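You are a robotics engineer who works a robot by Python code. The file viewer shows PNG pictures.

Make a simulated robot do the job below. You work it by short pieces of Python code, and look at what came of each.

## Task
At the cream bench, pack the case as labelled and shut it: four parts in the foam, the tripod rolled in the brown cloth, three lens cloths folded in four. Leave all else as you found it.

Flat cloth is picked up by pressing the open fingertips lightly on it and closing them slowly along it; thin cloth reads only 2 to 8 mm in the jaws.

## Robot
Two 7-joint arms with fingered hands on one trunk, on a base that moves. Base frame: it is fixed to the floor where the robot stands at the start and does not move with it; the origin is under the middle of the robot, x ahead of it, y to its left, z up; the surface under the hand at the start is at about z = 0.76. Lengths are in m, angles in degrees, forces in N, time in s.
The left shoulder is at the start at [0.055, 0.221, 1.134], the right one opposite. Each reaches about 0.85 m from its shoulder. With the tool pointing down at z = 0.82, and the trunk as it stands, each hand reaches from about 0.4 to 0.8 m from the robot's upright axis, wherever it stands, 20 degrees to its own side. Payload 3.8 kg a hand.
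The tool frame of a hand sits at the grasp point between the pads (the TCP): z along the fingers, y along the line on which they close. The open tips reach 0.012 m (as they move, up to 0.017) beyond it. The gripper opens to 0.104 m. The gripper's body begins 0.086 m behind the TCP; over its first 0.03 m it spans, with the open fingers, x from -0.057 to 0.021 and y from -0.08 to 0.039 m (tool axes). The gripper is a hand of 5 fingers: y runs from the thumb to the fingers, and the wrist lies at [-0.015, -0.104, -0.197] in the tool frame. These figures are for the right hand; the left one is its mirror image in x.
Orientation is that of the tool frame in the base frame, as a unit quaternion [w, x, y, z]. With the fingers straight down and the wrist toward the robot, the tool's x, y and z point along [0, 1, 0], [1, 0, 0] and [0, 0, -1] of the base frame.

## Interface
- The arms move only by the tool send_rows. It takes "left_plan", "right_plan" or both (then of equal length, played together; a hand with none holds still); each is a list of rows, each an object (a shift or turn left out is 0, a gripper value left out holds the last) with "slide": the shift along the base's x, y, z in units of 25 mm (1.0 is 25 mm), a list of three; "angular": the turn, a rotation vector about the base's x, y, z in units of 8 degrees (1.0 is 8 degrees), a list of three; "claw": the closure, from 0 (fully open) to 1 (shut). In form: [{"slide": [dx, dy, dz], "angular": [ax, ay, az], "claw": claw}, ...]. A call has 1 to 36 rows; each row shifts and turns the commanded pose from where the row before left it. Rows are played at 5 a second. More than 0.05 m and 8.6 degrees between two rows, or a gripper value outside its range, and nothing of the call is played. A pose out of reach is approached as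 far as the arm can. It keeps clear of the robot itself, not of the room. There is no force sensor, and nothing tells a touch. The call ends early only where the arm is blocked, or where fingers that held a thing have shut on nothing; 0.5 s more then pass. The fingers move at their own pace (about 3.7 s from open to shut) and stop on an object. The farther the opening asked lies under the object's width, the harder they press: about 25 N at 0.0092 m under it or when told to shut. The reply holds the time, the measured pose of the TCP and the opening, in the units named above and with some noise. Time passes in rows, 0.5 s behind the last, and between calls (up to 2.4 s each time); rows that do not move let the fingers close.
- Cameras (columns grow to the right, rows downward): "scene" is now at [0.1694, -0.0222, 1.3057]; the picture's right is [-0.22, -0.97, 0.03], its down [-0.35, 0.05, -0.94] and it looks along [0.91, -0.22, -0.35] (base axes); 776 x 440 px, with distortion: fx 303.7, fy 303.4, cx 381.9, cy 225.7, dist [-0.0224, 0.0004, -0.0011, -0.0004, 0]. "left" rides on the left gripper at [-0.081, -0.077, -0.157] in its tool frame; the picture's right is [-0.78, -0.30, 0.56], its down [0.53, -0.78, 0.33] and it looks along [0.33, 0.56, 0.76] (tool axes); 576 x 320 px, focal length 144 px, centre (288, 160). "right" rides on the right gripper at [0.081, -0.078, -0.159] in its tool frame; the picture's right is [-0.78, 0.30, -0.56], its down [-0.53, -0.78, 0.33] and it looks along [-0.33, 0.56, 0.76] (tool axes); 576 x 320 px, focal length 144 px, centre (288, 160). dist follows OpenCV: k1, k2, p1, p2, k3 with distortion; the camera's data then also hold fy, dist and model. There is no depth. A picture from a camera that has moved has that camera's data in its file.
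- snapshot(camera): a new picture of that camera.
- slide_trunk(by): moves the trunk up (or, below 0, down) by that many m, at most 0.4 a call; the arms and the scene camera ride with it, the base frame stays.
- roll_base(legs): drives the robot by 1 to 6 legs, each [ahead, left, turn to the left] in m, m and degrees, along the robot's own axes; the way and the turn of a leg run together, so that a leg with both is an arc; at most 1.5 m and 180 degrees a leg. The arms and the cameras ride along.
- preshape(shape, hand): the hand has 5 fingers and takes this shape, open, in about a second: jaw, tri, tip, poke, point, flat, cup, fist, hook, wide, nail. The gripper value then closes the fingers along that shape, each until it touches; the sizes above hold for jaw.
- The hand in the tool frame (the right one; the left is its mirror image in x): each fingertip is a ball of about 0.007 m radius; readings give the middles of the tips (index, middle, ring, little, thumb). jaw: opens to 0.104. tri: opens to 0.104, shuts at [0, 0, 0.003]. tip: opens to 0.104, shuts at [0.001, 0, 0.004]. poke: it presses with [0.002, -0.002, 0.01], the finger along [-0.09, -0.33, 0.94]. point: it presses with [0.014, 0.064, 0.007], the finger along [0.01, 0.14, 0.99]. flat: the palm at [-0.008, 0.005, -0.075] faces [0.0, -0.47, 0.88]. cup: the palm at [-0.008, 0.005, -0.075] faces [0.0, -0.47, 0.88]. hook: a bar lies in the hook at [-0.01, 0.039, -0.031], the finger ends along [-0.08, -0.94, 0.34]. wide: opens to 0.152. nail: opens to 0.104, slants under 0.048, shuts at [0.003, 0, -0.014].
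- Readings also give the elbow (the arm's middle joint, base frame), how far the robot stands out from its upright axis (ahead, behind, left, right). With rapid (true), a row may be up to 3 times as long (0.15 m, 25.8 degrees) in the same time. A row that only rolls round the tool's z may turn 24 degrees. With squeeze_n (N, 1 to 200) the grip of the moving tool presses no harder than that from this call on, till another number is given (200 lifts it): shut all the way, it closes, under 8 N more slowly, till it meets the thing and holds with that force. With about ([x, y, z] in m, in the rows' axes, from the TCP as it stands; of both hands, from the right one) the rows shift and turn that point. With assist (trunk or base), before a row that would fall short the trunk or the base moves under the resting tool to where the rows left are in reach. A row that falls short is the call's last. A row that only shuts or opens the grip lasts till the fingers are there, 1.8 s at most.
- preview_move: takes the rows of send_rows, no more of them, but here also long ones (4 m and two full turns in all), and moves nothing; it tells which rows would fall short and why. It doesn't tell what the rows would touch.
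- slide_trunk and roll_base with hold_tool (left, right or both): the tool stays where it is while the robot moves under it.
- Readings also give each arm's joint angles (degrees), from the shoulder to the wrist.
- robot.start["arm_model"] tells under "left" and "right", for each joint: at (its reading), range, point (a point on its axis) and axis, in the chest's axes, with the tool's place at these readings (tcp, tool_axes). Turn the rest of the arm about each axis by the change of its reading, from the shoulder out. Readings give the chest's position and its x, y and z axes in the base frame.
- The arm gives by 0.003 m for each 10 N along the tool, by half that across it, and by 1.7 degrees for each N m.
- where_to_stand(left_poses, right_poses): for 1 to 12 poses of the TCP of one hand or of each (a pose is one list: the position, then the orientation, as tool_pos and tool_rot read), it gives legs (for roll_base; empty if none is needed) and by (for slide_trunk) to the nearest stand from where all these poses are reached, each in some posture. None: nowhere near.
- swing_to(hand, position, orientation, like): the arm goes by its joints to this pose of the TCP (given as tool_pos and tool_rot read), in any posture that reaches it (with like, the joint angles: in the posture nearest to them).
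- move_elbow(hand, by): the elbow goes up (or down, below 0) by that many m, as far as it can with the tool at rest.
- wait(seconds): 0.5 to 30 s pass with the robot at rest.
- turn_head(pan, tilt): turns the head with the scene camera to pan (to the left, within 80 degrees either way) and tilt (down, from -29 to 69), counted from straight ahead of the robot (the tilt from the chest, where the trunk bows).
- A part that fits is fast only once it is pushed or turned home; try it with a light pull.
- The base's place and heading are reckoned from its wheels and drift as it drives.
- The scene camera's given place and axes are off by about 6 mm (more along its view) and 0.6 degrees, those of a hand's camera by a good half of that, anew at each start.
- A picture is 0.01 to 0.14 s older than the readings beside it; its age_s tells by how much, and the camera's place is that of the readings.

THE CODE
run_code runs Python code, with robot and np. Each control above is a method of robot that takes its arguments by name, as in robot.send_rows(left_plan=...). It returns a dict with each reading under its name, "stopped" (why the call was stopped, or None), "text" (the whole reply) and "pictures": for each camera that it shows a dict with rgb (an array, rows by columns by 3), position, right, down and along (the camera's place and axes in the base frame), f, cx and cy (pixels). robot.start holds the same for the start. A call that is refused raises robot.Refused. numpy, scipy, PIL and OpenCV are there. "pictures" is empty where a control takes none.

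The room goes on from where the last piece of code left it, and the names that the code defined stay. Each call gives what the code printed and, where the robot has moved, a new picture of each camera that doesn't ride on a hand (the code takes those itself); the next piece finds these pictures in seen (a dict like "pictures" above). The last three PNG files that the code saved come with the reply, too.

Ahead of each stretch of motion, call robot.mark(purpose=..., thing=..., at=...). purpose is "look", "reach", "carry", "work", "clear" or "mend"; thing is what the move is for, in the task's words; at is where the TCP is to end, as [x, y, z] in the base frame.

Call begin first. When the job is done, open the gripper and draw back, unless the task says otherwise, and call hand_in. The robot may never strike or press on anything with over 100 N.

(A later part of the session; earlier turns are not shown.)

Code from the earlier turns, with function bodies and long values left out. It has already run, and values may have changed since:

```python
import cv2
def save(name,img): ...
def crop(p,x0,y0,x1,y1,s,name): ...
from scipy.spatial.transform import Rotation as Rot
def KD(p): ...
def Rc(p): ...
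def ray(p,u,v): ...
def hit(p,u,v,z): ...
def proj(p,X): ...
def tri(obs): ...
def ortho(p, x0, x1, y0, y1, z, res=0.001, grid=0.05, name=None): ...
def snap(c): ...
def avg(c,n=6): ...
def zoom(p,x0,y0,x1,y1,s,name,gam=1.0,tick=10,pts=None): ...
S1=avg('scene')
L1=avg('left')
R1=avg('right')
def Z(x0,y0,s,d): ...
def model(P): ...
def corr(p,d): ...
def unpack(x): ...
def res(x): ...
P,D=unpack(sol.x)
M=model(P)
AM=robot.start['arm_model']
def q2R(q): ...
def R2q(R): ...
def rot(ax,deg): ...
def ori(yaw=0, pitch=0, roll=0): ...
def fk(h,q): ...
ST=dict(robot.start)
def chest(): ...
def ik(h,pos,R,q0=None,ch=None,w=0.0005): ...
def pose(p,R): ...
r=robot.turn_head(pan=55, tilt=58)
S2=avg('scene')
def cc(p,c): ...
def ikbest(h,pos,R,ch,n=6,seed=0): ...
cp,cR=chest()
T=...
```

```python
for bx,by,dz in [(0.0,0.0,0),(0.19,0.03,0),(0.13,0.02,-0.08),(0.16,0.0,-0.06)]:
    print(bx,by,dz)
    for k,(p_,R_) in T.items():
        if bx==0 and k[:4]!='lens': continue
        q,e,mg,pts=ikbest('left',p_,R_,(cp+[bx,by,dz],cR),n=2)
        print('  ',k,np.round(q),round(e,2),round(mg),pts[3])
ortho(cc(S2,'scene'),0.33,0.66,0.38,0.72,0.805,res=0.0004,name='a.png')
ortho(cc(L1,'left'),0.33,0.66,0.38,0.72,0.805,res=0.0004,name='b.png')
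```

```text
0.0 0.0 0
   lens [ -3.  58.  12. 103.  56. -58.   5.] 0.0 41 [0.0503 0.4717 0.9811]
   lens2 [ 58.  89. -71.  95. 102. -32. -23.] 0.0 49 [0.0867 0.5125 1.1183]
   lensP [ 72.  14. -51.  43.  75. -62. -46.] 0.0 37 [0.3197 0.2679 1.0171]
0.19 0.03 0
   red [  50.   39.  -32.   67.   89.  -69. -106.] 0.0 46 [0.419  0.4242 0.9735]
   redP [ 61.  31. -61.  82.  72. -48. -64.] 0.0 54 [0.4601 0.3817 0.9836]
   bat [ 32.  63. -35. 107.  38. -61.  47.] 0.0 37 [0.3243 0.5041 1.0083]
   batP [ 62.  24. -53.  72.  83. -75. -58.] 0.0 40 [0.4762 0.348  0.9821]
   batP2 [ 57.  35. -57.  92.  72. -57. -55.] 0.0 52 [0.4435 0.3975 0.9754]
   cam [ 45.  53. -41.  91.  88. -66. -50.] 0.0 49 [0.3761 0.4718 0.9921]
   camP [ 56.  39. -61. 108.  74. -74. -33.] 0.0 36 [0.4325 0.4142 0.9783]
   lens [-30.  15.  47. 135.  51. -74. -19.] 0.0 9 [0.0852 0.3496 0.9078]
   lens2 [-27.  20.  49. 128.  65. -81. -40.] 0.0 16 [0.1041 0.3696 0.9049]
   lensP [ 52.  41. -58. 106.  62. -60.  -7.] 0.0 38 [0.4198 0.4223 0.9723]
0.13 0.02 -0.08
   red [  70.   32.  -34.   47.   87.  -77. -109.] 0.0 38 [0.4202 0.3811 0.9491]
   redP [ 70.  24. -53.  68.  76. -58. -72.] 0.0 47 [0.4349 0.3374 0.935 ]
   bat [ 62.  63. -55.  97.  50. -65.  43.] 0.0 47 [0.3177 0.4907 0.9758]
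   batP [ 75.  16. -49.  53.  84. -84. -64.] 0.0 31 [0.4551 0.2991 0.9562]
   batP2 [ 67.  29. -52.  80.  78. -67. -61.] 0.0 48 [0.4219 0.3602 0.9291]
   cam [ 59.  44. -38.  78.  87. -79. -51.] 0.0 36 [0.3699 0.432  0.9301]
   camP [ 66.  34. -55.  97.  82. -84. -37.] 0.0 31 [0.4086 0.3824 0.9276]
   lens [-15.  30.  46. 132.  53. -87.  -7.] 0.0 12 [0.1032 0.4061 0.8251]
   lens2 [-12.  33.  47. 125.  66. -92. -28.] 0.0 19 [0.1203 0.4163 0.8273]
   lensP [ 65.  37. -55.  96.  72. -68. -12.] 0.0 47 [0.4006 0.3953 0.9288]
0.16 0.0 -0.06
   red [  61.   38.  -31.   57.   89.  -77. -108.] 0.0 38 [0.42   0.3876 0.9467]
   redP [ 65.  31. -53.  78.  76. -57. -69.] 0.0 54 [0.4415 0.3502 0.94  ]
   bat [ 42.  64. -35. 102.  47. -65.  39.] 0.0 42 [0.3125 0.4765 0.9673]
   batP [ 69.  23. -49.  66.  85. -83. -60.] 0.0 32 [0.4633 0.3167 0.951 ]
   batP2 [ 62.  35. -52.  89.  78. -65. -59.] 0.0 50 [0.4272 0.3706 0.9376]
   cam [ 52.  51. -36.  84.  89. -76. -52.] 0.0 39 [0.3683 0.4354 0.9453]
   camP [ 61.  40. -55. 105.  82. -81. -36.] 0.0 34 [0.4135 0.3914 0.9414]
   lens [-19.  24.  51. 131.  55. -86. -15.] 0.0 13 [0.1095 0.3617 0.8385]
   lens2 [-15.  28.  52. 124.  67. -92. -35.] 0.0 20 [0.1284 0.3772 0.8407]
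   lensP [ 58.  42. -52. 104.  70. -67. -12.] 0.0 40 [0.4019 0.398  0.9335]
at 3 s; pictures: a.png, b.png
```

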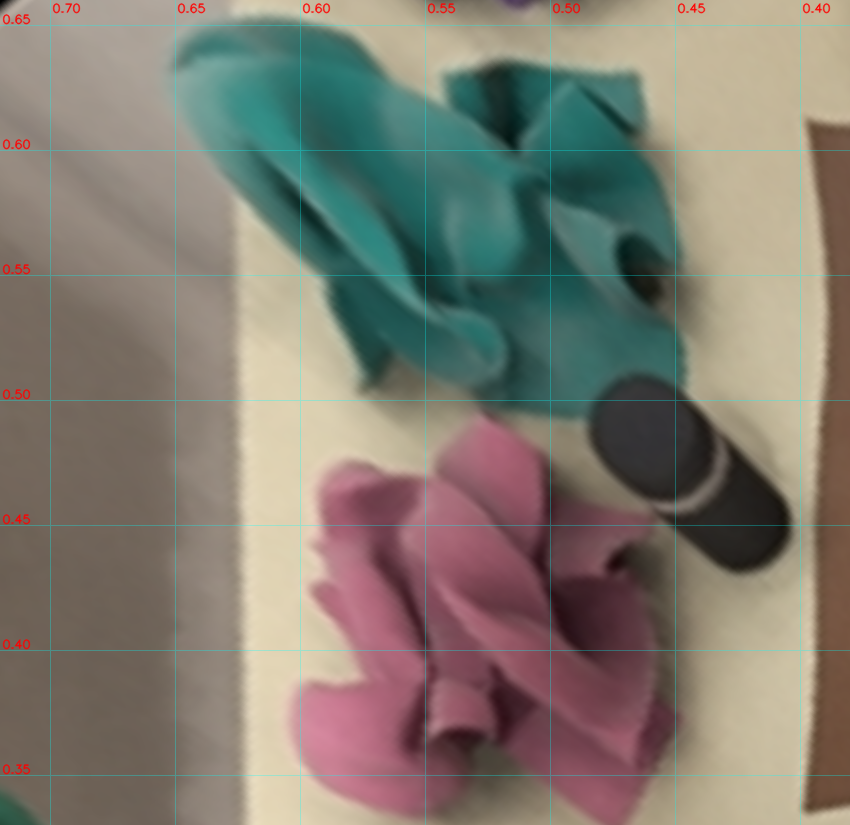

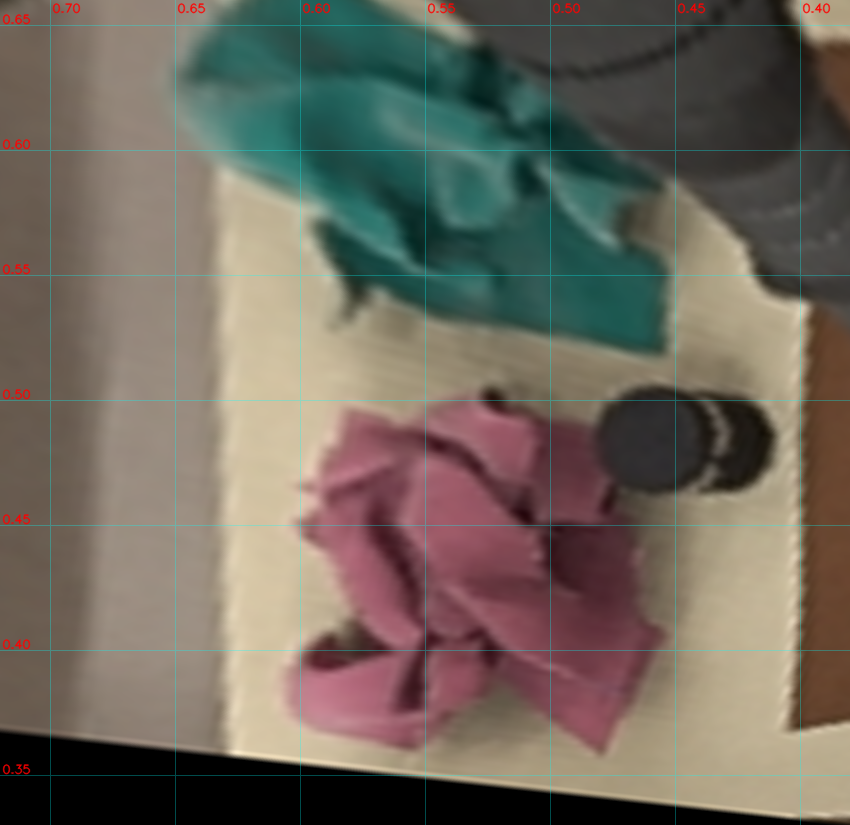

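```python
from scipy.spatial.transform import Slerp
from scipy.interpolate import PchipInterpolator
CMD={h:[np.array(ST[h+'_tool_pos'],float),q2R(ST[h+'_tool_rot']),0.0] for h in ('left','right')}
LOG=[]
def upd(r):
    for k,v in r.items():
        if k not in('pictures','text'): ST[k]=v
    return r
def meas(h): return np.array(ST[h+'_tool_pos'],float),q2R(ST[h+'_tool_rot'])
def resync(hs=('left','right')):
    for h in hs: CMD[h][0],CMD[h][1]=meas(h)
def claw(w): return float(np.clip(1-w/0.104,0,1))
def ang(Ra,Rb): return np.degrees(np.linalg.norm(Rot.from_matrix(Ra.T@Rb).as_rotvec()))
def show(hs=('left','right')):
    print('t',ST['t'],'stopped',ST['stopped'])
    for h in hs:
        p,R=meas(h);print(h,p,'err',np.round((p-CMD[h][0])*1000,1),'ang',round(ang(R,CMD[h][1]),1),'open',ST[h+'_opening'],'q',ST[h+'_joint angles'],'elb',ST[h+'_elbow'])
def path(h,wps):
    # wps: (pos,R,claw) with None = hold ; returns knots
    Ps=[CMD[h][0]];Rs=[CMD[h][1]];Cs=[CMD[h][2]]
    for w in wps:
        w=list(w)+[None]*(3-len(w))
        Ps.append(Ps[-1] if w[0] is None else np.array(w[0],float));Rs.append(Rs[-1] if w[1] is None else w[1]);Cs.append(Cs[-1] if w[2] is None else w[2])
    return np.array(Ps),Rs,np.array(Cs)
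def mkrows(plans,v=0.035,w=7.0,ease=True,vs=None,cl=0.055):
    kn={h:path(h,wp) for h,wp in plans.items()}
    n=len(next(iter(plans.values())))
    seg=np.zeros(n)
    for h,(Ps,Rs,Cs) in kn.items():
        for i in range(n):
            vv=v if vs is None else vs[i]
            seg[i]=max(seg[i],np.linalg.norm(Ps[i+1]-Ps[i])/vv,ang(Rs[i],Rs[i+1])/w,abs(Cs[i+1]-Cs[i])/cl,0.3)
    T=np.r_[0,np.cumsum(seg)]
    N=int(np.ceil(T[-1]))+(1 if ease and T[-1]>2 else 0)
    while True:
        sp=np.ones(N)
        if ease and N>3: sp[0]=0.55;sp[-1]=0.45
        ts=np.r_[0,np.cumsum(sp)]/sp.sum()*T[-1]; ts[-1]=T[-1]
        out={};ok=True;traj={}
        for h,(Ps,Rs,Cs) in kn.items():
            pp=PchipInterpolator(T,Ps)(ts) if n>1 else Ps[0]+np.outer(ts/T[-1],Ps[1]-Ps[0])
            rr=Slerp(T,Rot.from_matrix(np.array(Rs)))(np.clip(ts,0,T[-1]));c=np.interp(ts,T,Cs)
            rows=[]
            for i in range(N):
                d=pp[i+1]-pp[i];a=np.degrees((rr[i+1]*rr[i].inv()).as_rotvec())
                if np.linalg.norm(d)>0.049 or np.linalg.norm(a)>8.5: ok=False
                rows.append({'slide':(d/0.025).tolist(),'angular':(a/8).tolist(),'claw':float(np.clip(c[i+1],0,1))})
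            out[h]=rows;traj[h]=(pp,rr,c)
        if ok: return out,traj
        N+=1
def play(rows,traj,**kw):
    N=len(next(iter(rows.values())));k=int(np.ceil(N/36));sz=int(np.ceil(N/k))
    for i in range(0,N,sz):
        j=min(i+sz,N)
        r=upd(robot.send_rows(**{h+'_plan':rows[h][i:j] for h in rows},**kw));LOG.append(r['text'])
        for h in rows: CMD[h]=[traj[h][0][j].copy(),traj[h][1][j].as_matrix(),float(traj[h][2][j])]
        if r['stopped'] or 'short' in r['text']:
            print('!!',r['stopped'],[l for l in r['text'].split('\n') if 'short' in l or 'block' in l]);resync(tuple(rows));return r
    return r
def go(left=None,right=None,v=0.035,w=7.0,ease=True,vs=None,pv=False,cl=0.055,**kw):
    plans={h:p for h,p in(('left',left),('right',right)) if p is not None}
    rows,traj=mkrows(plans,v,w,ease,vs,cl)
    if pv:
        N=len(next(iter(rows.values())));k=int(np.ceil(N/36))
        if k>1:
            rows={h:[{'slide':((traj[h][0][min(i+k,N)]-traj[h][0][i])/0.025).tolist(),'angular':(np.degrees((traj[h][1][min(i+k,N)]*traj[h][1][i].inv()).as_rotvec())/8).tolist()} for i in range(0,N,k)] for h in rows}
        r=robot.preview_move(**{h+'_plan':rows[h] for h in rows});print('preview',N,'rows:',r['text']);return r
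    return play(rows,traj,**kw)
def grip(left=None,right=None,n=1,**kw):
    pl={h+'_plan':[{'claw':c}]*n for h,c in(('left',left),('right',right)) if c is not None}
    r=upd(robot.send_rows(**pl,**kw));LOG.append(r['text'])
    for h,c in(('left',left),('right',right)):
        if c is not None: CMD[h][2]=c
    if r['stopped']: print('!!',r['stopped'])
    return r
def mark(p,t,at): robot.mark(purpose=p,thing=t,at=[round(float(a),4) for a in at])
def head(pan,tilt): return upd(robot.turn_head(pan=pan,tilt=tilt))
Rl=ori(-10,0,0)
lens=np.array([0.485,0.458,0.806])
pre=lens+[0,0,0.05]-Rl[:,0]*0.002
go(left=[([0.50,0.42,0.93],Rl,0.15),(pre,Rl,claw(0.078))],pv=True)
mark('reach','lens',pre)
head(22,44)
upd(robot.preshape(shape='tri',hand='left'));print(ST['left_fingertips'])
r=go(left=[([0.50,0.42,0.93],Rl,0.15),(pre,Rl,claw(0.078))]);print(r['text'])
show(['left'])
L2=avg('left');S3=avg('scene')
zoom(L2,160,60,460,300,4,'a.png',gam=0.7,tick=20)
```

```text
preview 12 rows: every row is in reach
left fingertips at the last pose, as now bent (base frame): [[0.541, 0.44, 0.854], [0.544, 0.456, 0.853], [0.548, 0.473, 0.857], [0.548, 0.488, 0.876], [0.426, 0.466, 0.855]]
[[-0.008, 0.0579, 0.0039], [0.0083, 0.0594, 0.004], [0.0252, -0.0079, -0.0515], [0.0362, -0.0091, -0.0552], [0.0005, -0.0591, 0.0018]]
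t: 8.1
left_tool_pos: [0.4848, 0.4563, 0.8558]
left_tool_rot: [0.001, 0.765, 0.644, -0.001]
left_opening: 0.0788
left_shape: tri
left_fingertips: [[-0.0094, 0.0454, 0.0043], [0.0096, 0.0457, 0.0043], [0.0252, -0.0062, -0.0548], [0.0359, -0.0079, -0.0622], [-0.0002, -0.0472, 0.0035]]
left_joint angles: [45.2, 94.6, -52.1, 103.2, 90.1, -36.8, 0.2]
left_elbow: [0.0689, 0.514, 1.1449]
right_tool_pos: [0.4358, -0.2815, 1.197]
right_tool_rot: [0.001, 0.708, 0.706, 0.001]
right_opening: 0.1037
right_shape: jaw
right_fingertips: [[0.0053, 0.0576, 0.0027], [-0.01, 0.0594, 0.0039], [-0.0286, 0.0591, 0.0001], [-0.0425, 0.0567, -0.0195], [-0.0002, -0.0589, 0.0014]]
right_joint angles: [11.6, 118.4, 32.3, 114.3, 109.2, -75.9, 37.9]
right_elbow: [0.0731, -0.47, 1.288]
left joints allow a turn about the tool's z of: [160.0, -170.0]
trunk travel left (down, up): [-0.213, 0.243]
robot x, y, heading: [0.0017, 0.0009, 0.1]
stands out: [0.56, 0.32, 0.57, 0.55]
chest position: [0.0151, 0.0, 1.1399]
chest axes: [[0.9878, 0.0, -0.1555], [0.0, 1.0, 0.0], [0.1555, 0.0, 0.9878]]
head pan, tilt: [22.0, 44.0]
t 8.1 stopped None
left [0.4848 0.4563 0.8558] err [ 0.1  0.3 -0.2] ang 0.2 open 0.0788 q [45.2, 94.6, -52.1, 103.2, 90.1, -36.8, 0.2] elb [0.0689, 0.514, 1.1449]
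at 8 s; pictures: scene, a.png
```

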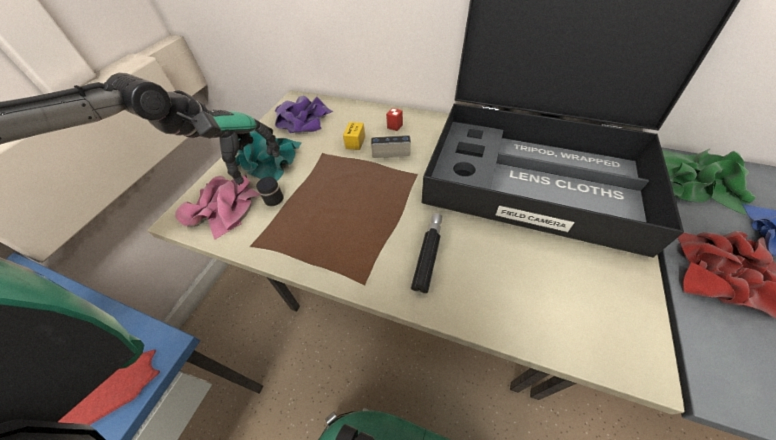

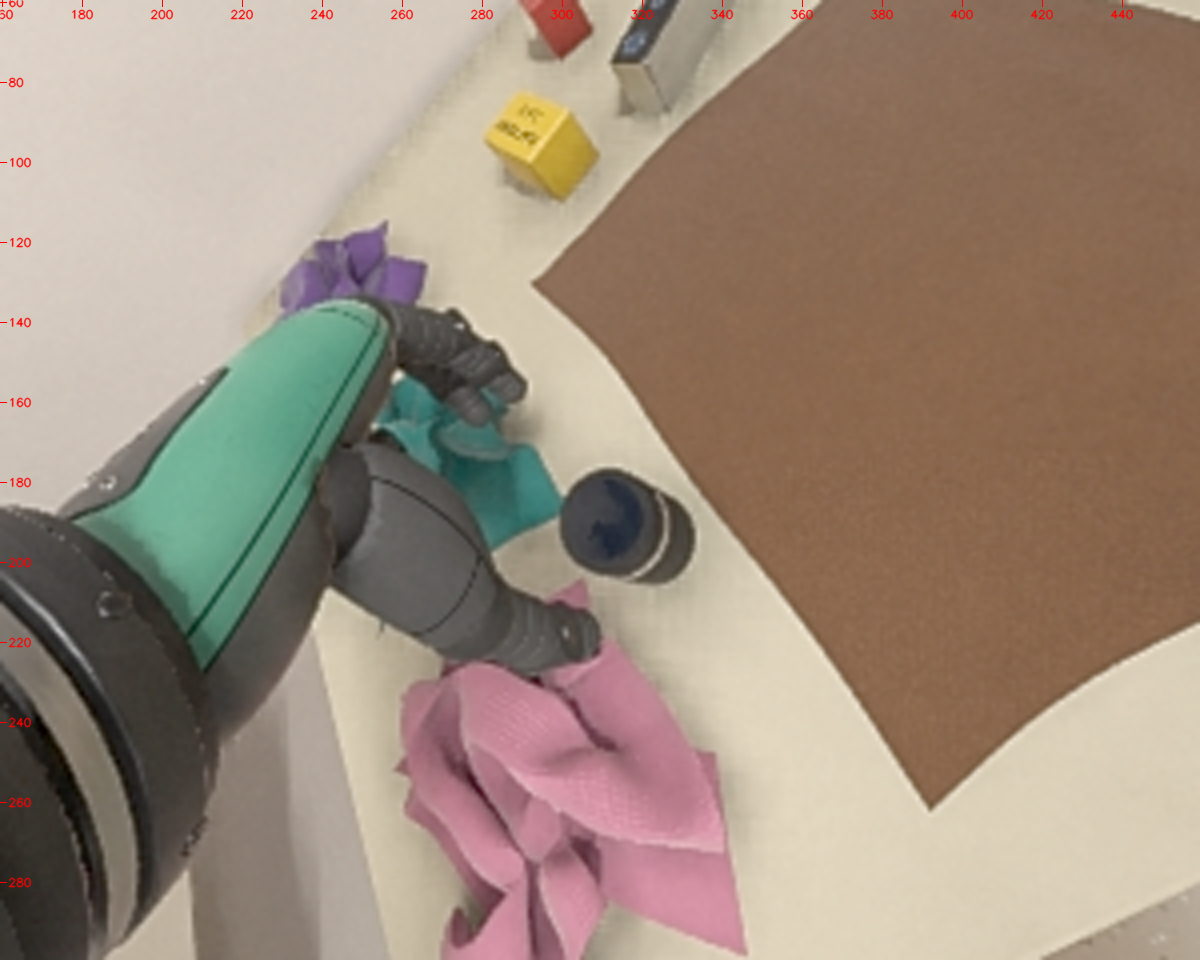

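```python
def tips(h):
    p,R=meas(h);return np.array(ST[h+'_fingertips'])@R.T+p
def circ(c,r,n=40): 
    a=np.linspace(0,2*np.pi,n,endpoint=False);return np.array(c)+np.c_[r*np.cos(a),r*np.sin(a),0*a]
def balls(im,p,x0,y0,s,pts,r=0.007,col=(0,255,0)):
    for X in pts:
        d=X-p['position'];d/=np.linalg.norm(d);a=np.cross(d,[0,0,1.]);a/=np.linalg.norm(a);b=np.cross(d,a)
        t=np.linspace(0,2*np.pi,30);uv=proj(p,X+r*(np.outer(np.cos(t),a)+np.outer(np.sin(t),b)))
        cv2.polylines(im,[np.round(((uv-[x0,y0]+0.5)*s)*16).astype(np.int32)],True,col,1,cv2.LINE_AA,4)
TP2=tips('left')
im=zoom(L2,255,135,345,240,10,None,gam=0.6)
balls(im,L2,255,135,10,TP2[[0,1,4]],col=(255,0,0));balls(im,cc(L2,'left'),255,135,10,TP2[[0,1,4]]);save('a.png',im)
im=zoom(S3,195,100,300,215,9,None,gam=0.6)
balls(im,S3,195,100,9,TP2[[0,1,4]],col=(255,0,0));balls(im,cc(S3,'scene'),195,100,9,TP2[[0,1,4]]);save('b.png',im)
print(hit(L2,311.75,190,0.806),hit(cc(L2,'left'),311.75,190,0.806))
for n,uv in(('clFL',(160+531/4-.5,60+284/4-.5)),('clNL',(160+931/4-.5,60+812/4-.5))): print(n,hit(L2,*uv,0.763),hit(cc(L2,'left'),*uv,0.763),M[n])
```

```text
[0.4841 0.4478 0.806 ] [0.485  0.4535 0.806 ]
clFL [0.6537 0.4181 0.763 ] [0.6611 0.4244 0.763 ] [0.6612 0.4276 0.7629]
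clNL [0.3629 0.4239 0.763 ] [0.3587 0.4268 0.763 ] [0.3578 0.4297 0.7629]
at 8 s; pictures: a.png, b.png
```

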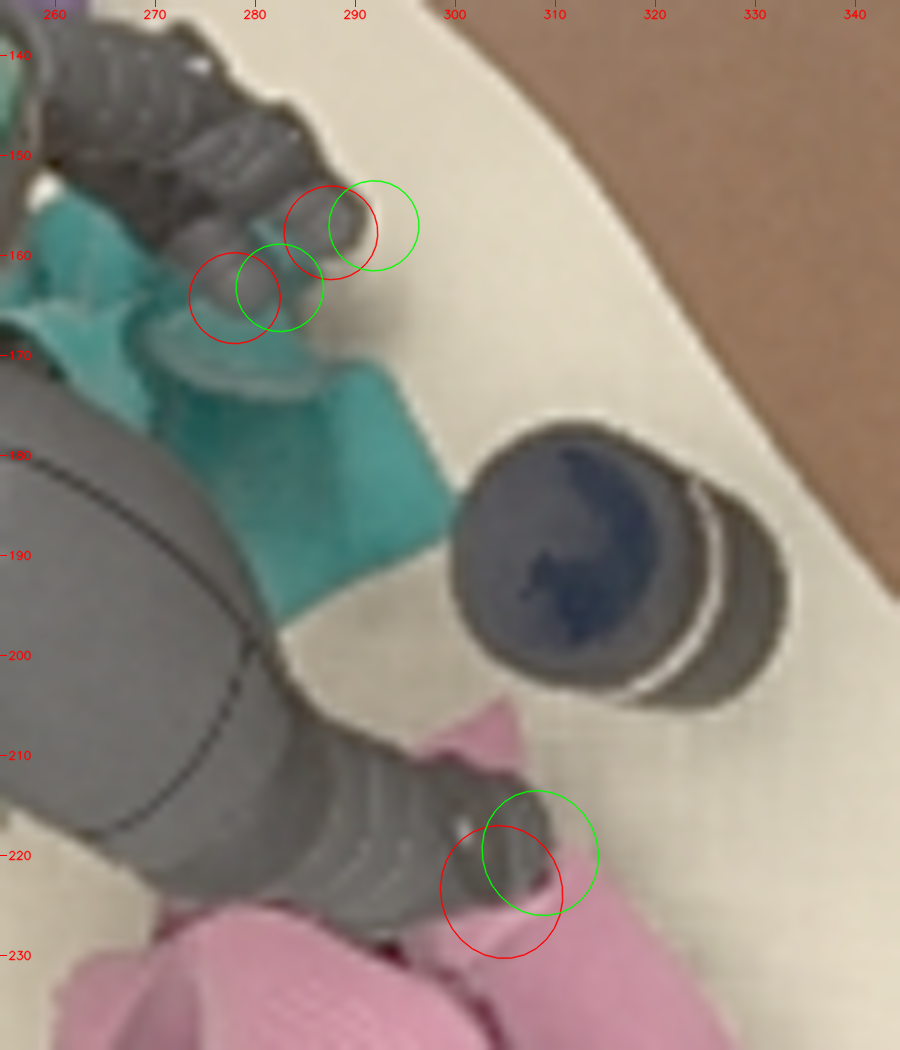

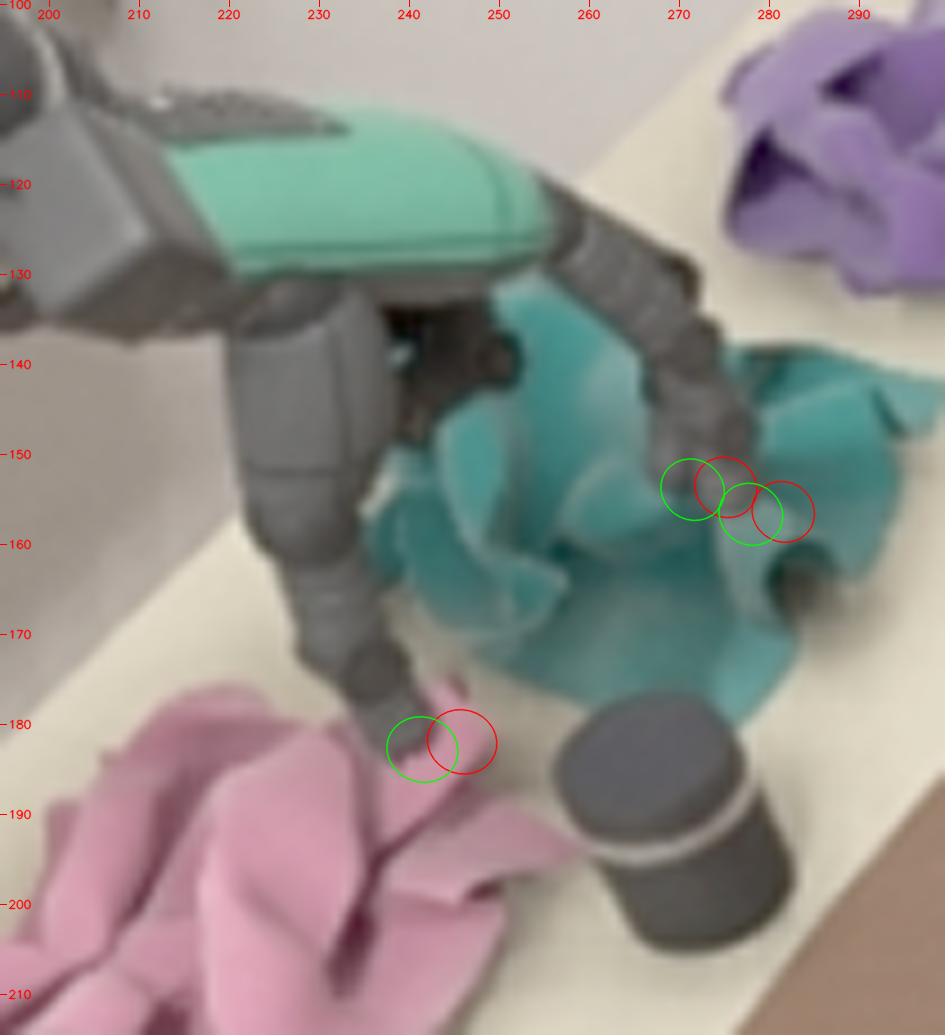

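```python
g=np.array([0.4845,0.452,0.80])
mark('reach','lens',g)
go(left=[(g+[0,0,0.02],None,claw(0.068)),(g,None,claw(0.060))],v=0.018)
grip(left=1.0,squeeze_n=12);show(['left']);print(ST['left_fingertips'])
L3=avg('left')
zoom(L3,255,135,345,240,10,'a.png',gam=0.6)
```

```text
t 11.7 stopped None
left [0.4847 0.4519 0.8003] err [ 0.2 -0.1  0.3] ang 0.3 open 0.0359 q [41.5, 90.2, -55.0, 100.1, 85.6, -31.0, 1.0] elb [0.081, 0.513, 1.123]
[[-0.0083, 0.0241, 0.0044], [0.009, 0.0231, 0.0039], [0.0247, -0.0064, -0.0597], [0.0362, -0.0069, -0.0671], [-0.0002, -0.0292, 0.003]]
at 12 s; pictures: scene, a.png
```

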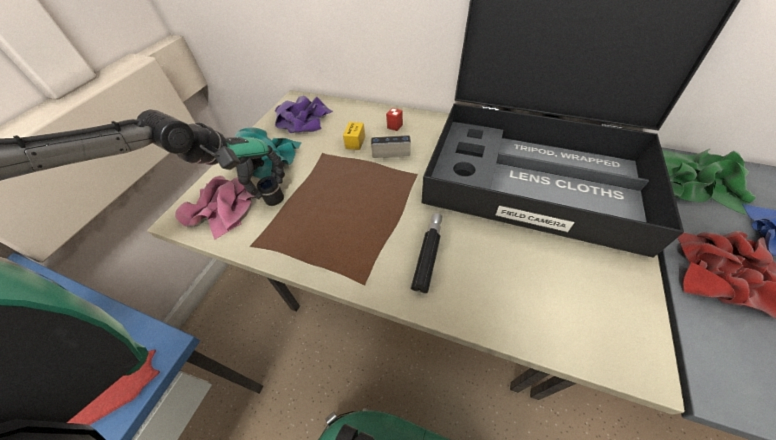

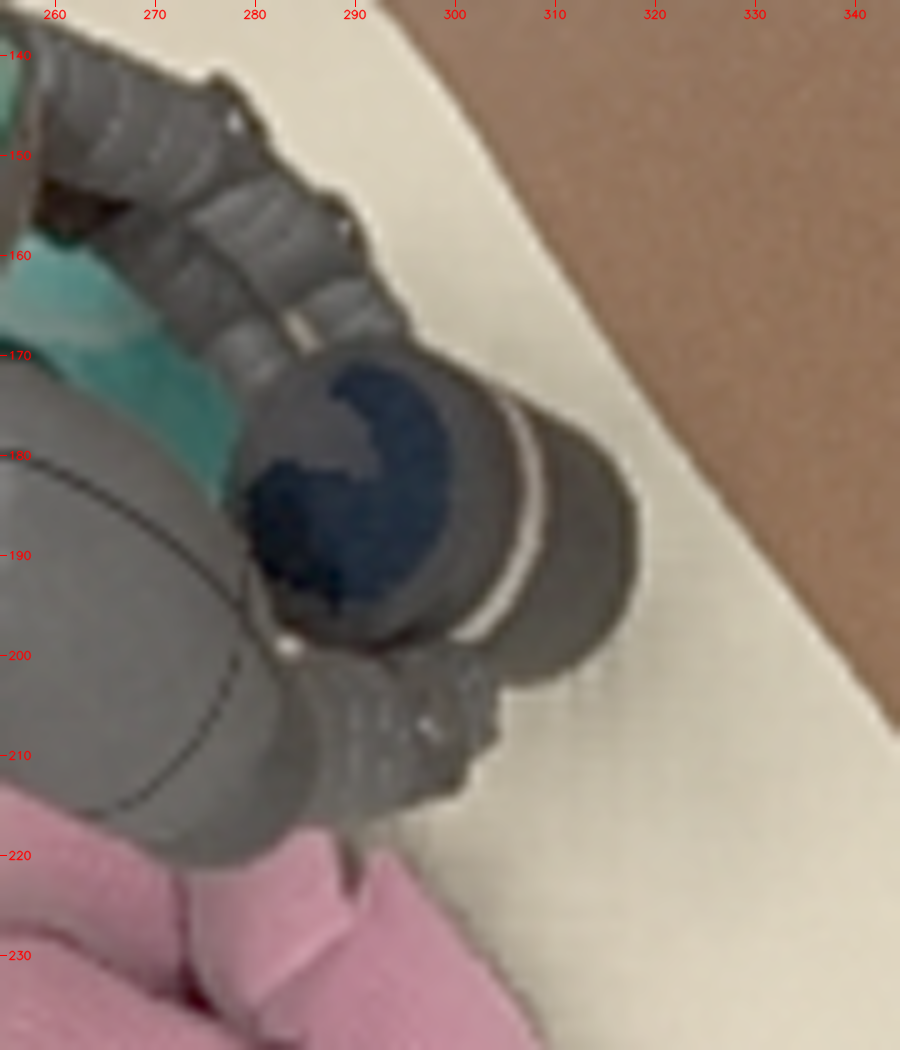

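```python
def symm(p,a,b):
    o,d1=ray(p,*a);_,d2=ray(p,*b)
    A=np.array([[d1[0],-d2[0]],[d1[2],-d2[2]],[d1[1],d2[1]]]);t=np.linalg.lstsq(A,[0,0,-2*o[1]],rcond=None)[0]
    return o+d1*t[0],o+d2*t[1]
print(symm(cc(R1,'right'),(33,246),(124,268)),symm(cc(R1,'right'),(52,251),(108,265)))
for uv in [(22,285),(93,293),(78,291),(63,291)]:
    o,d=ray(cc(R1,'right'),*uv)
    print(uv,[np.round(o+d*(y-o[1])/d[1],3) for y in (0,-0.08,-0.12)])
save('a.png',cv2.resize(L3['rgb'],None,fx=2,fy=2,interpolation=cv2.INTER_CUBIC))
```

```text
(array([0.1577, 0.1261, 0.4536]), array([ 0.158 , -0.1261,  0.4535])) (array([0.1579, 0.0778, 0.4584]), array([ 0.1568, -0.0778,  0.4586]))
(22, 285) [array([0.141, 0.   , 0.678]), array([ 0.225, -0.08 ,  0.944]), array([ 0.267, -0.12 ,  1.077])]
(93, 293) [array([-0.174,  0.   , -0.373]), array([ 0.034, -0.08 ,  0.306]), array([ 0.138, -0.12 ,  0.645])]
(78, 291) [array([-0.033,  0.   ,  0.093]), array([ 0.119, -0.08 ,  0.589]), array([ 0.196, -0.12 ,  0.837])]
(63, 291) [array([0.032, 0.   , 0.327]), array([ 0.159, -0.08 ,  0.731]), array([ 0.223, -0.12 ,  0.933])]
at 12 s; pictures: a.png
```

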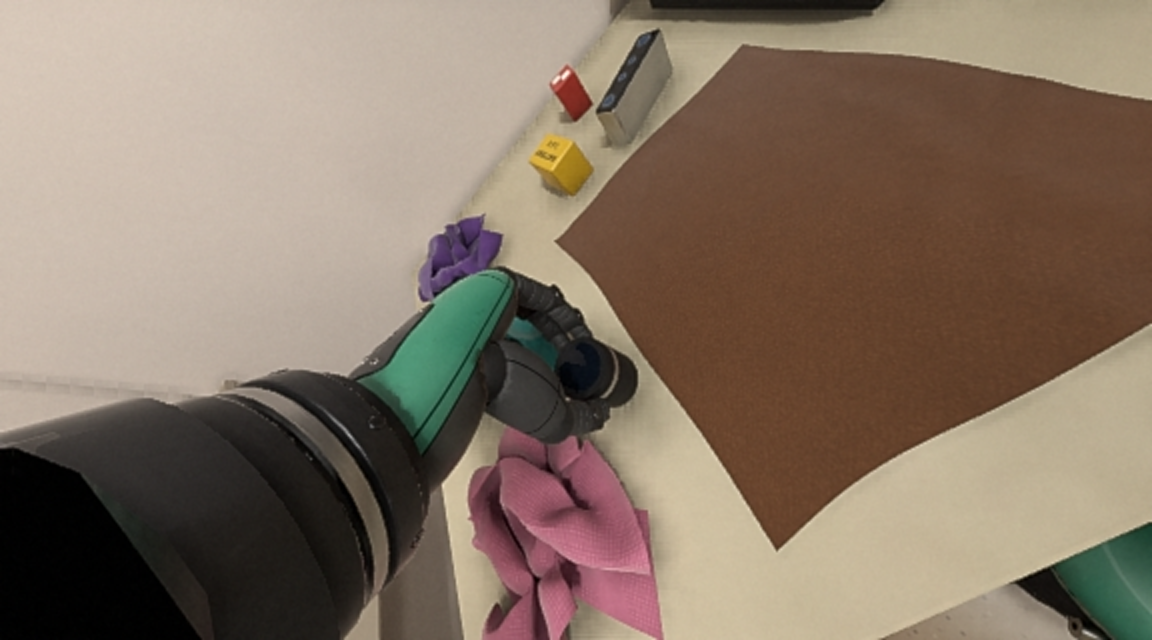

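```python
Rp=ori(-65,0,0)
tgt=np.array([0.545,0.078,0.905])
wp=[(g+[0,0,0.06],None,None),([0.50,0.33,0.90],ori(-28),None),(tgt,Rp,None)]
go(left=wp,pv=True)
mark('carry','lens',[0.674,0.076,0.81])
go(left=wp);show(['left']);print(ST['left_fingertips'])
head(8,50)
L4=avg('left');R4=avg('right');S4=avg('scene')
zoom(L4,0,0,576,320,2.3,'a.png',gam=0.7,tick=50)
zoom(R4,0,0,576,320,2.3,'b.png',gam=0.7,tick=50)
```

```text
preview 14 rows: every row is in reach
left fingertips at the last pose, as now bent (base frame): [[0.547, 0.052, 0.902], [0.563, 0.061, 0.902], [0.565, 0.095, 0.966], [0.575, 0.099, 0.973], [0.533, 0.104, 0.903]]
t 15.0 stopped None
left [0.545  0.0773 0.9051] err [ 0.  -0.7  0.1] ang 0.2 open 0.0347 q [69.7, 40.1, -56.7, 95.3, 80.8, -69.2, -19.8] elb [0.2712, 0.39, 1.0308]
[[-0.0083, 0.0241, 0.0044], [0.0088, 0.0225, 0.003], [0.0251, -0.0043, -0.0661], [0.0361, -0.0061, -0.0705], [0.001, -0.0274, 0.0034]]
at 16 s; pictures: scene, a.png, b.png
```

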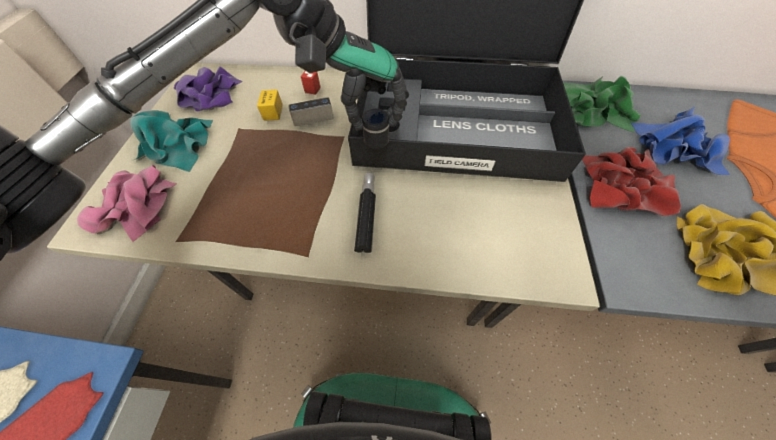

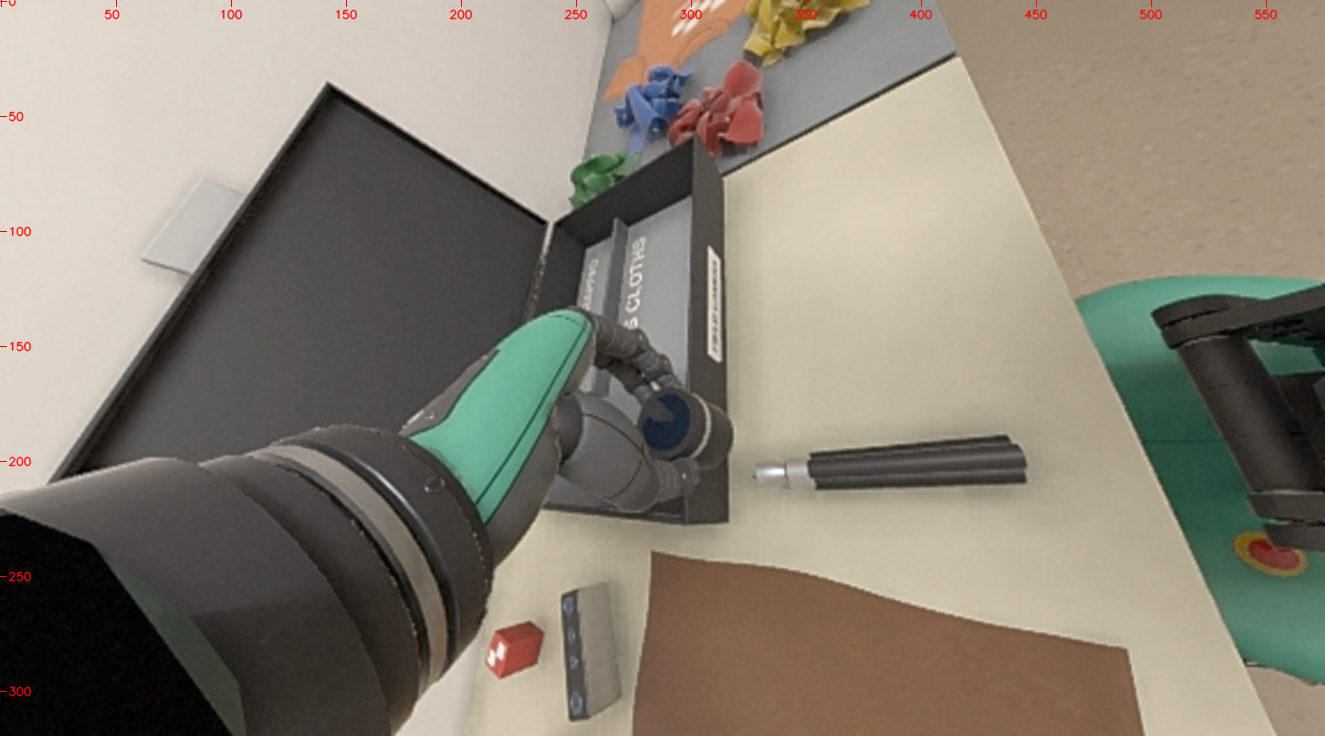

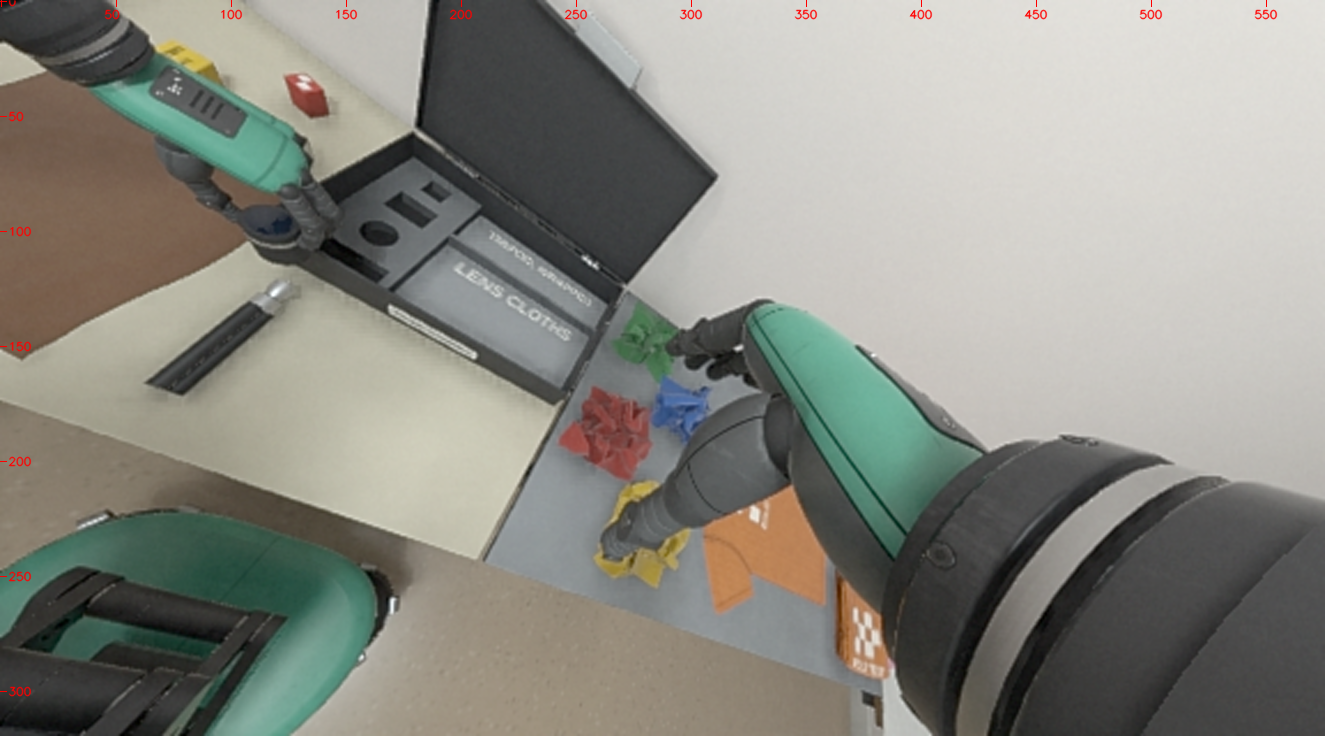

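```python
print(symm(cc(S4,'scene'),(306,394),(489,419)), hit(cc(S4,'scene'),395,403,0.72))
T={'red':([0.82,0.29,0.797],ori(-97,0,35)),'red2':([0.82,0.29,0.797],ori(-97,0,45)),'redP':([0.808,0.078,0.80],ori(-90,0,35)),'redH':([0.78,0.15,0.90],ori(-90,0,35)),'bat':([0.726,0.365,0.79],ori(10,0,0)),'batP':([0.745,0.077,0.80],ori(-90,0,0)),
'batP2':([0.745,0.077,0.80],ori(-90,0,20)),'cam':([0.712,0.26,0.79],ori(-68,0,0)),'camP':([0.613,0.075,0.80],ori(-90,-8,0)),'lensP':([0.674,0.076,0.80],ori(-65,0,0))}
for bx,by,dz in [(0.135,0.03,0),(0.135,0.03,-0.04)]:
    print(bx,by,dz)
    for k,(p_,R_) in T.items():
        q,e,mg,pts=ikbest('left',p_,R_,(cp+[bx,by,dz],cR),n=1)
        print('  ',k,np.round(q),round(e,2),round(mg),pts[3])
# robot's own check: same poses shifted back by the drive
for k,(p_,R_) in T.items():
    print(k,robot.where_to_stand(left_poses=[pose(np.array(p_)-[0.135,0.03,0],R_)])['text'].replace('\n',' '))
a=zoom(L3,265,155,330,220,10,None,gam=0.6);b=zoom(L4,265,155,330,220,10,None,gam=0.6);save('a.png',np.hstack([a,b]))
```

```text
(array([0.153 , 0.1741, 0.5741]), array([ 0.1568, -0.1734,  0.574 ])) [0.1585 0.004  0.72  ]
0.135 0.03 0
   red [  59.   30.  -31.   49.   87.  -68. -118.] 0.0 47 [0.4044 0.386  0.9864]
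   red2 [  50.   32.  -25.   58.   89.  -61. -124.] 0.0 48 [0.376  0.3974 0.9608]
   redP [ 63.  24. -57.  68.  74. -45. -76.] 0.0 47 [0.422  0.3468 0.9824]
   redH [ 63.  38. -49.  86.  78. -57. -71.] 0.0 58 [0.3983 0.4153 1.009 ]
   bat [ 56.  60. -58.  94.  43. -57.  48.] 0.0 50 [0.3213 0.4923 1.0309]
   batP [ 69.  12. -48.  48.  80. -78. -70.] 0.0 35 [0.4497 0.2917 1.0043]
   batP2 [ 61.  27. -55.  76.  76. -59. -65.] 0.0 50 [0.4151 0.3601 0.9811]
   cam [ 53.  42. -41.  74.  85. -71. -56.] 0.0 44 [0.365  0.4328 0.9845]
   camP [ 60.  33. -60.  94.  77. -75. -41.] 0.0 40 [0.4007 0.3878 0.9827]
   lensP [ 59.  34. -59.  90.  71. -61. -22.] 0.0 54 [0.396  0.3939 0.9819]
0.135 0.03 -0.04
   red [  60.   33.  -31.   54.   87.  -70. -113.] 0.0 45 [0.4036 0.397  0.956 ]
   red2 [  52.   35.  -26.   63.   89.  -63. -118.] 0.0 52 [0.3758 0.4091 0.9312]
   redP [ 65.  26. -57.  72.  73. -49. -72.] 0.0 49 [0.4269 0.355  0.9562]
   redH [ 67.  38. -48.  87.  78. -61. -68.] 0.0 54 [0.4055 0.4152 0.9819]
   bat [ 59.  62. -57.  97.  46. -61.  46.] 0.0 47 [0.321  0.4976 1.004 ]
   batP [ 71.  14. -47.  52.  80. -81. -65.] 0.0 34 [0.4535 0.3001 0.9754]
   batP2 [ 64.  28. -54.  79.  76. -63. -62.] 0.0 51 [0.4208 0.3654 0.954 ]
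   cam [ 56.  44. -40.  78.  86. -74. -52.] 0.0 41 [0.368  0.4395 0.9567]
   camP [ 63.  33. -58.  97.  79. -79. -38.] 0.0 36 [0.4075 0.3893 0.9542]
   lensP [ 62.  35. -57.  93.  72. -65. -20.] 0.0 50 [0.4021 0.3969 0.9537]
red legs: [] by: -0.2
red2 legs: [] by: -0.2
redP legs: [] by: -0.1
redH legs: [] by: 0.0
bat legs: [] by: 0.0
batP legs: [] by: -0.2
batP2 legs: [] by: -0.1
cam legs: [] by: -0.1
camP legs: [] by: 0.0
lensP legs: [] by: 0.0
at 16 s; pictures: scene, a.png
```

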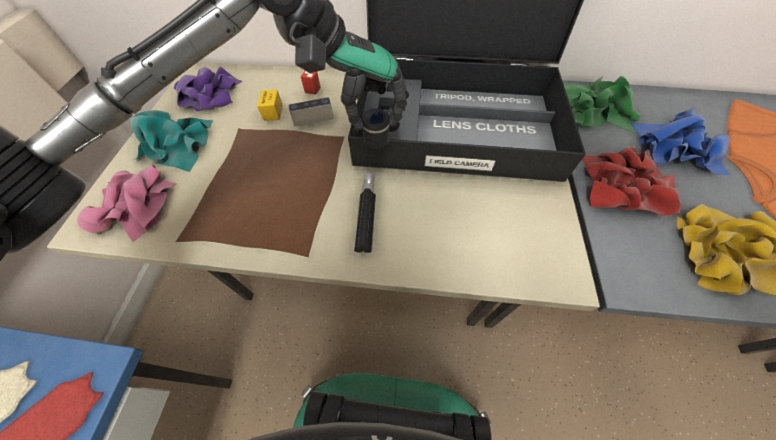

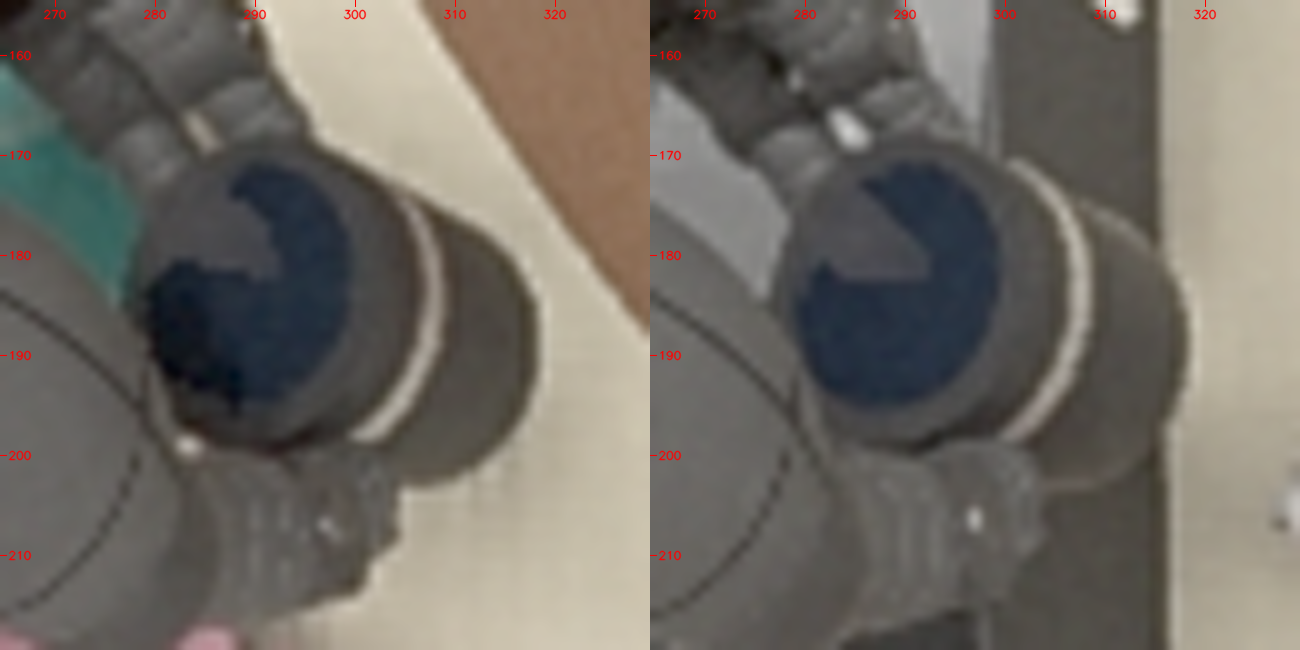

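```python
mark('carry','lens',[0.678,0.077,0.905])
r=upd(robot.roll_base(legs=[[0.135,0,0]]));print(r['text']);resync()
L5=avg('left');R5=avg('right');S5=avg('scene')
zoom(L5,230,90,400,260,6,'a.png',gam=0.6)
zoom(S5,300,80,480,260,6,'b.png',gam=0.6)
zoom(R5,60,60,220,200,7,'c.png',gam=0.6)
```

```text
t: 18.2
left_tool_pos: [0.6778, 0.078, 0.9047]
left_tool_rot: [-0.002, 0.976, 0.217, -0.002]
left_opening: 0.0351
left_shape: tri
left_fingertips: [[-0.0083, 0.0241, 0.0044], [0.0088, 0.0225, 0.003], [0.0251, -0.0043, -0.0661], [0.0361, -0.0061, -0.0705], [-0.0002, -0.0286, 0.0032]]
left_joint angles: [70.0, 39.9, -56.8, 95.1, 80.8, -69.7, -19.6]
left_elbow: [0.405, 0.3901, 1.032]
right_tool_pos: [0.5687, -0.2811, 1.197]
right_tool_rot: [0.0, 0.708, 0.706, 0.0]
right_opening: 0.1037
right_shape: jaw
right_fingertips: [[0.0053, 0.0576, 0.0027], [-0.01, 0.0594, 0.0039], [-0.0286, 0.0591, 0.0001], [-0.0425, 0.0567, -0.0195], [-0.0002, -0.0589, 0.0014]]
right_joint angles: [11.6, 118.4, 32.4, 114.3, 109.3, -76.0, 37.9]
right_elbow: [0.2051, -0.4701, 1.2878]
trunk travel left (down, up): [-0.213, 0.244]
robot x, y, heading: [0.1332, -0.0047, -0.1]
stands out: [0.62, 0.34, 0.47, 0.55]
chest position: [0.1488, 0.0003, 1.1397]
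chest axes: [[0.9876, -0.0001, -0.1568], [0.0001, 1.0, 0.0], [0.1568, 0.0, 0.9876]]
head pan, tilt: [8.0, 49.9]
at 18 s; pictures: scene, a.png, b.png, c.png
```

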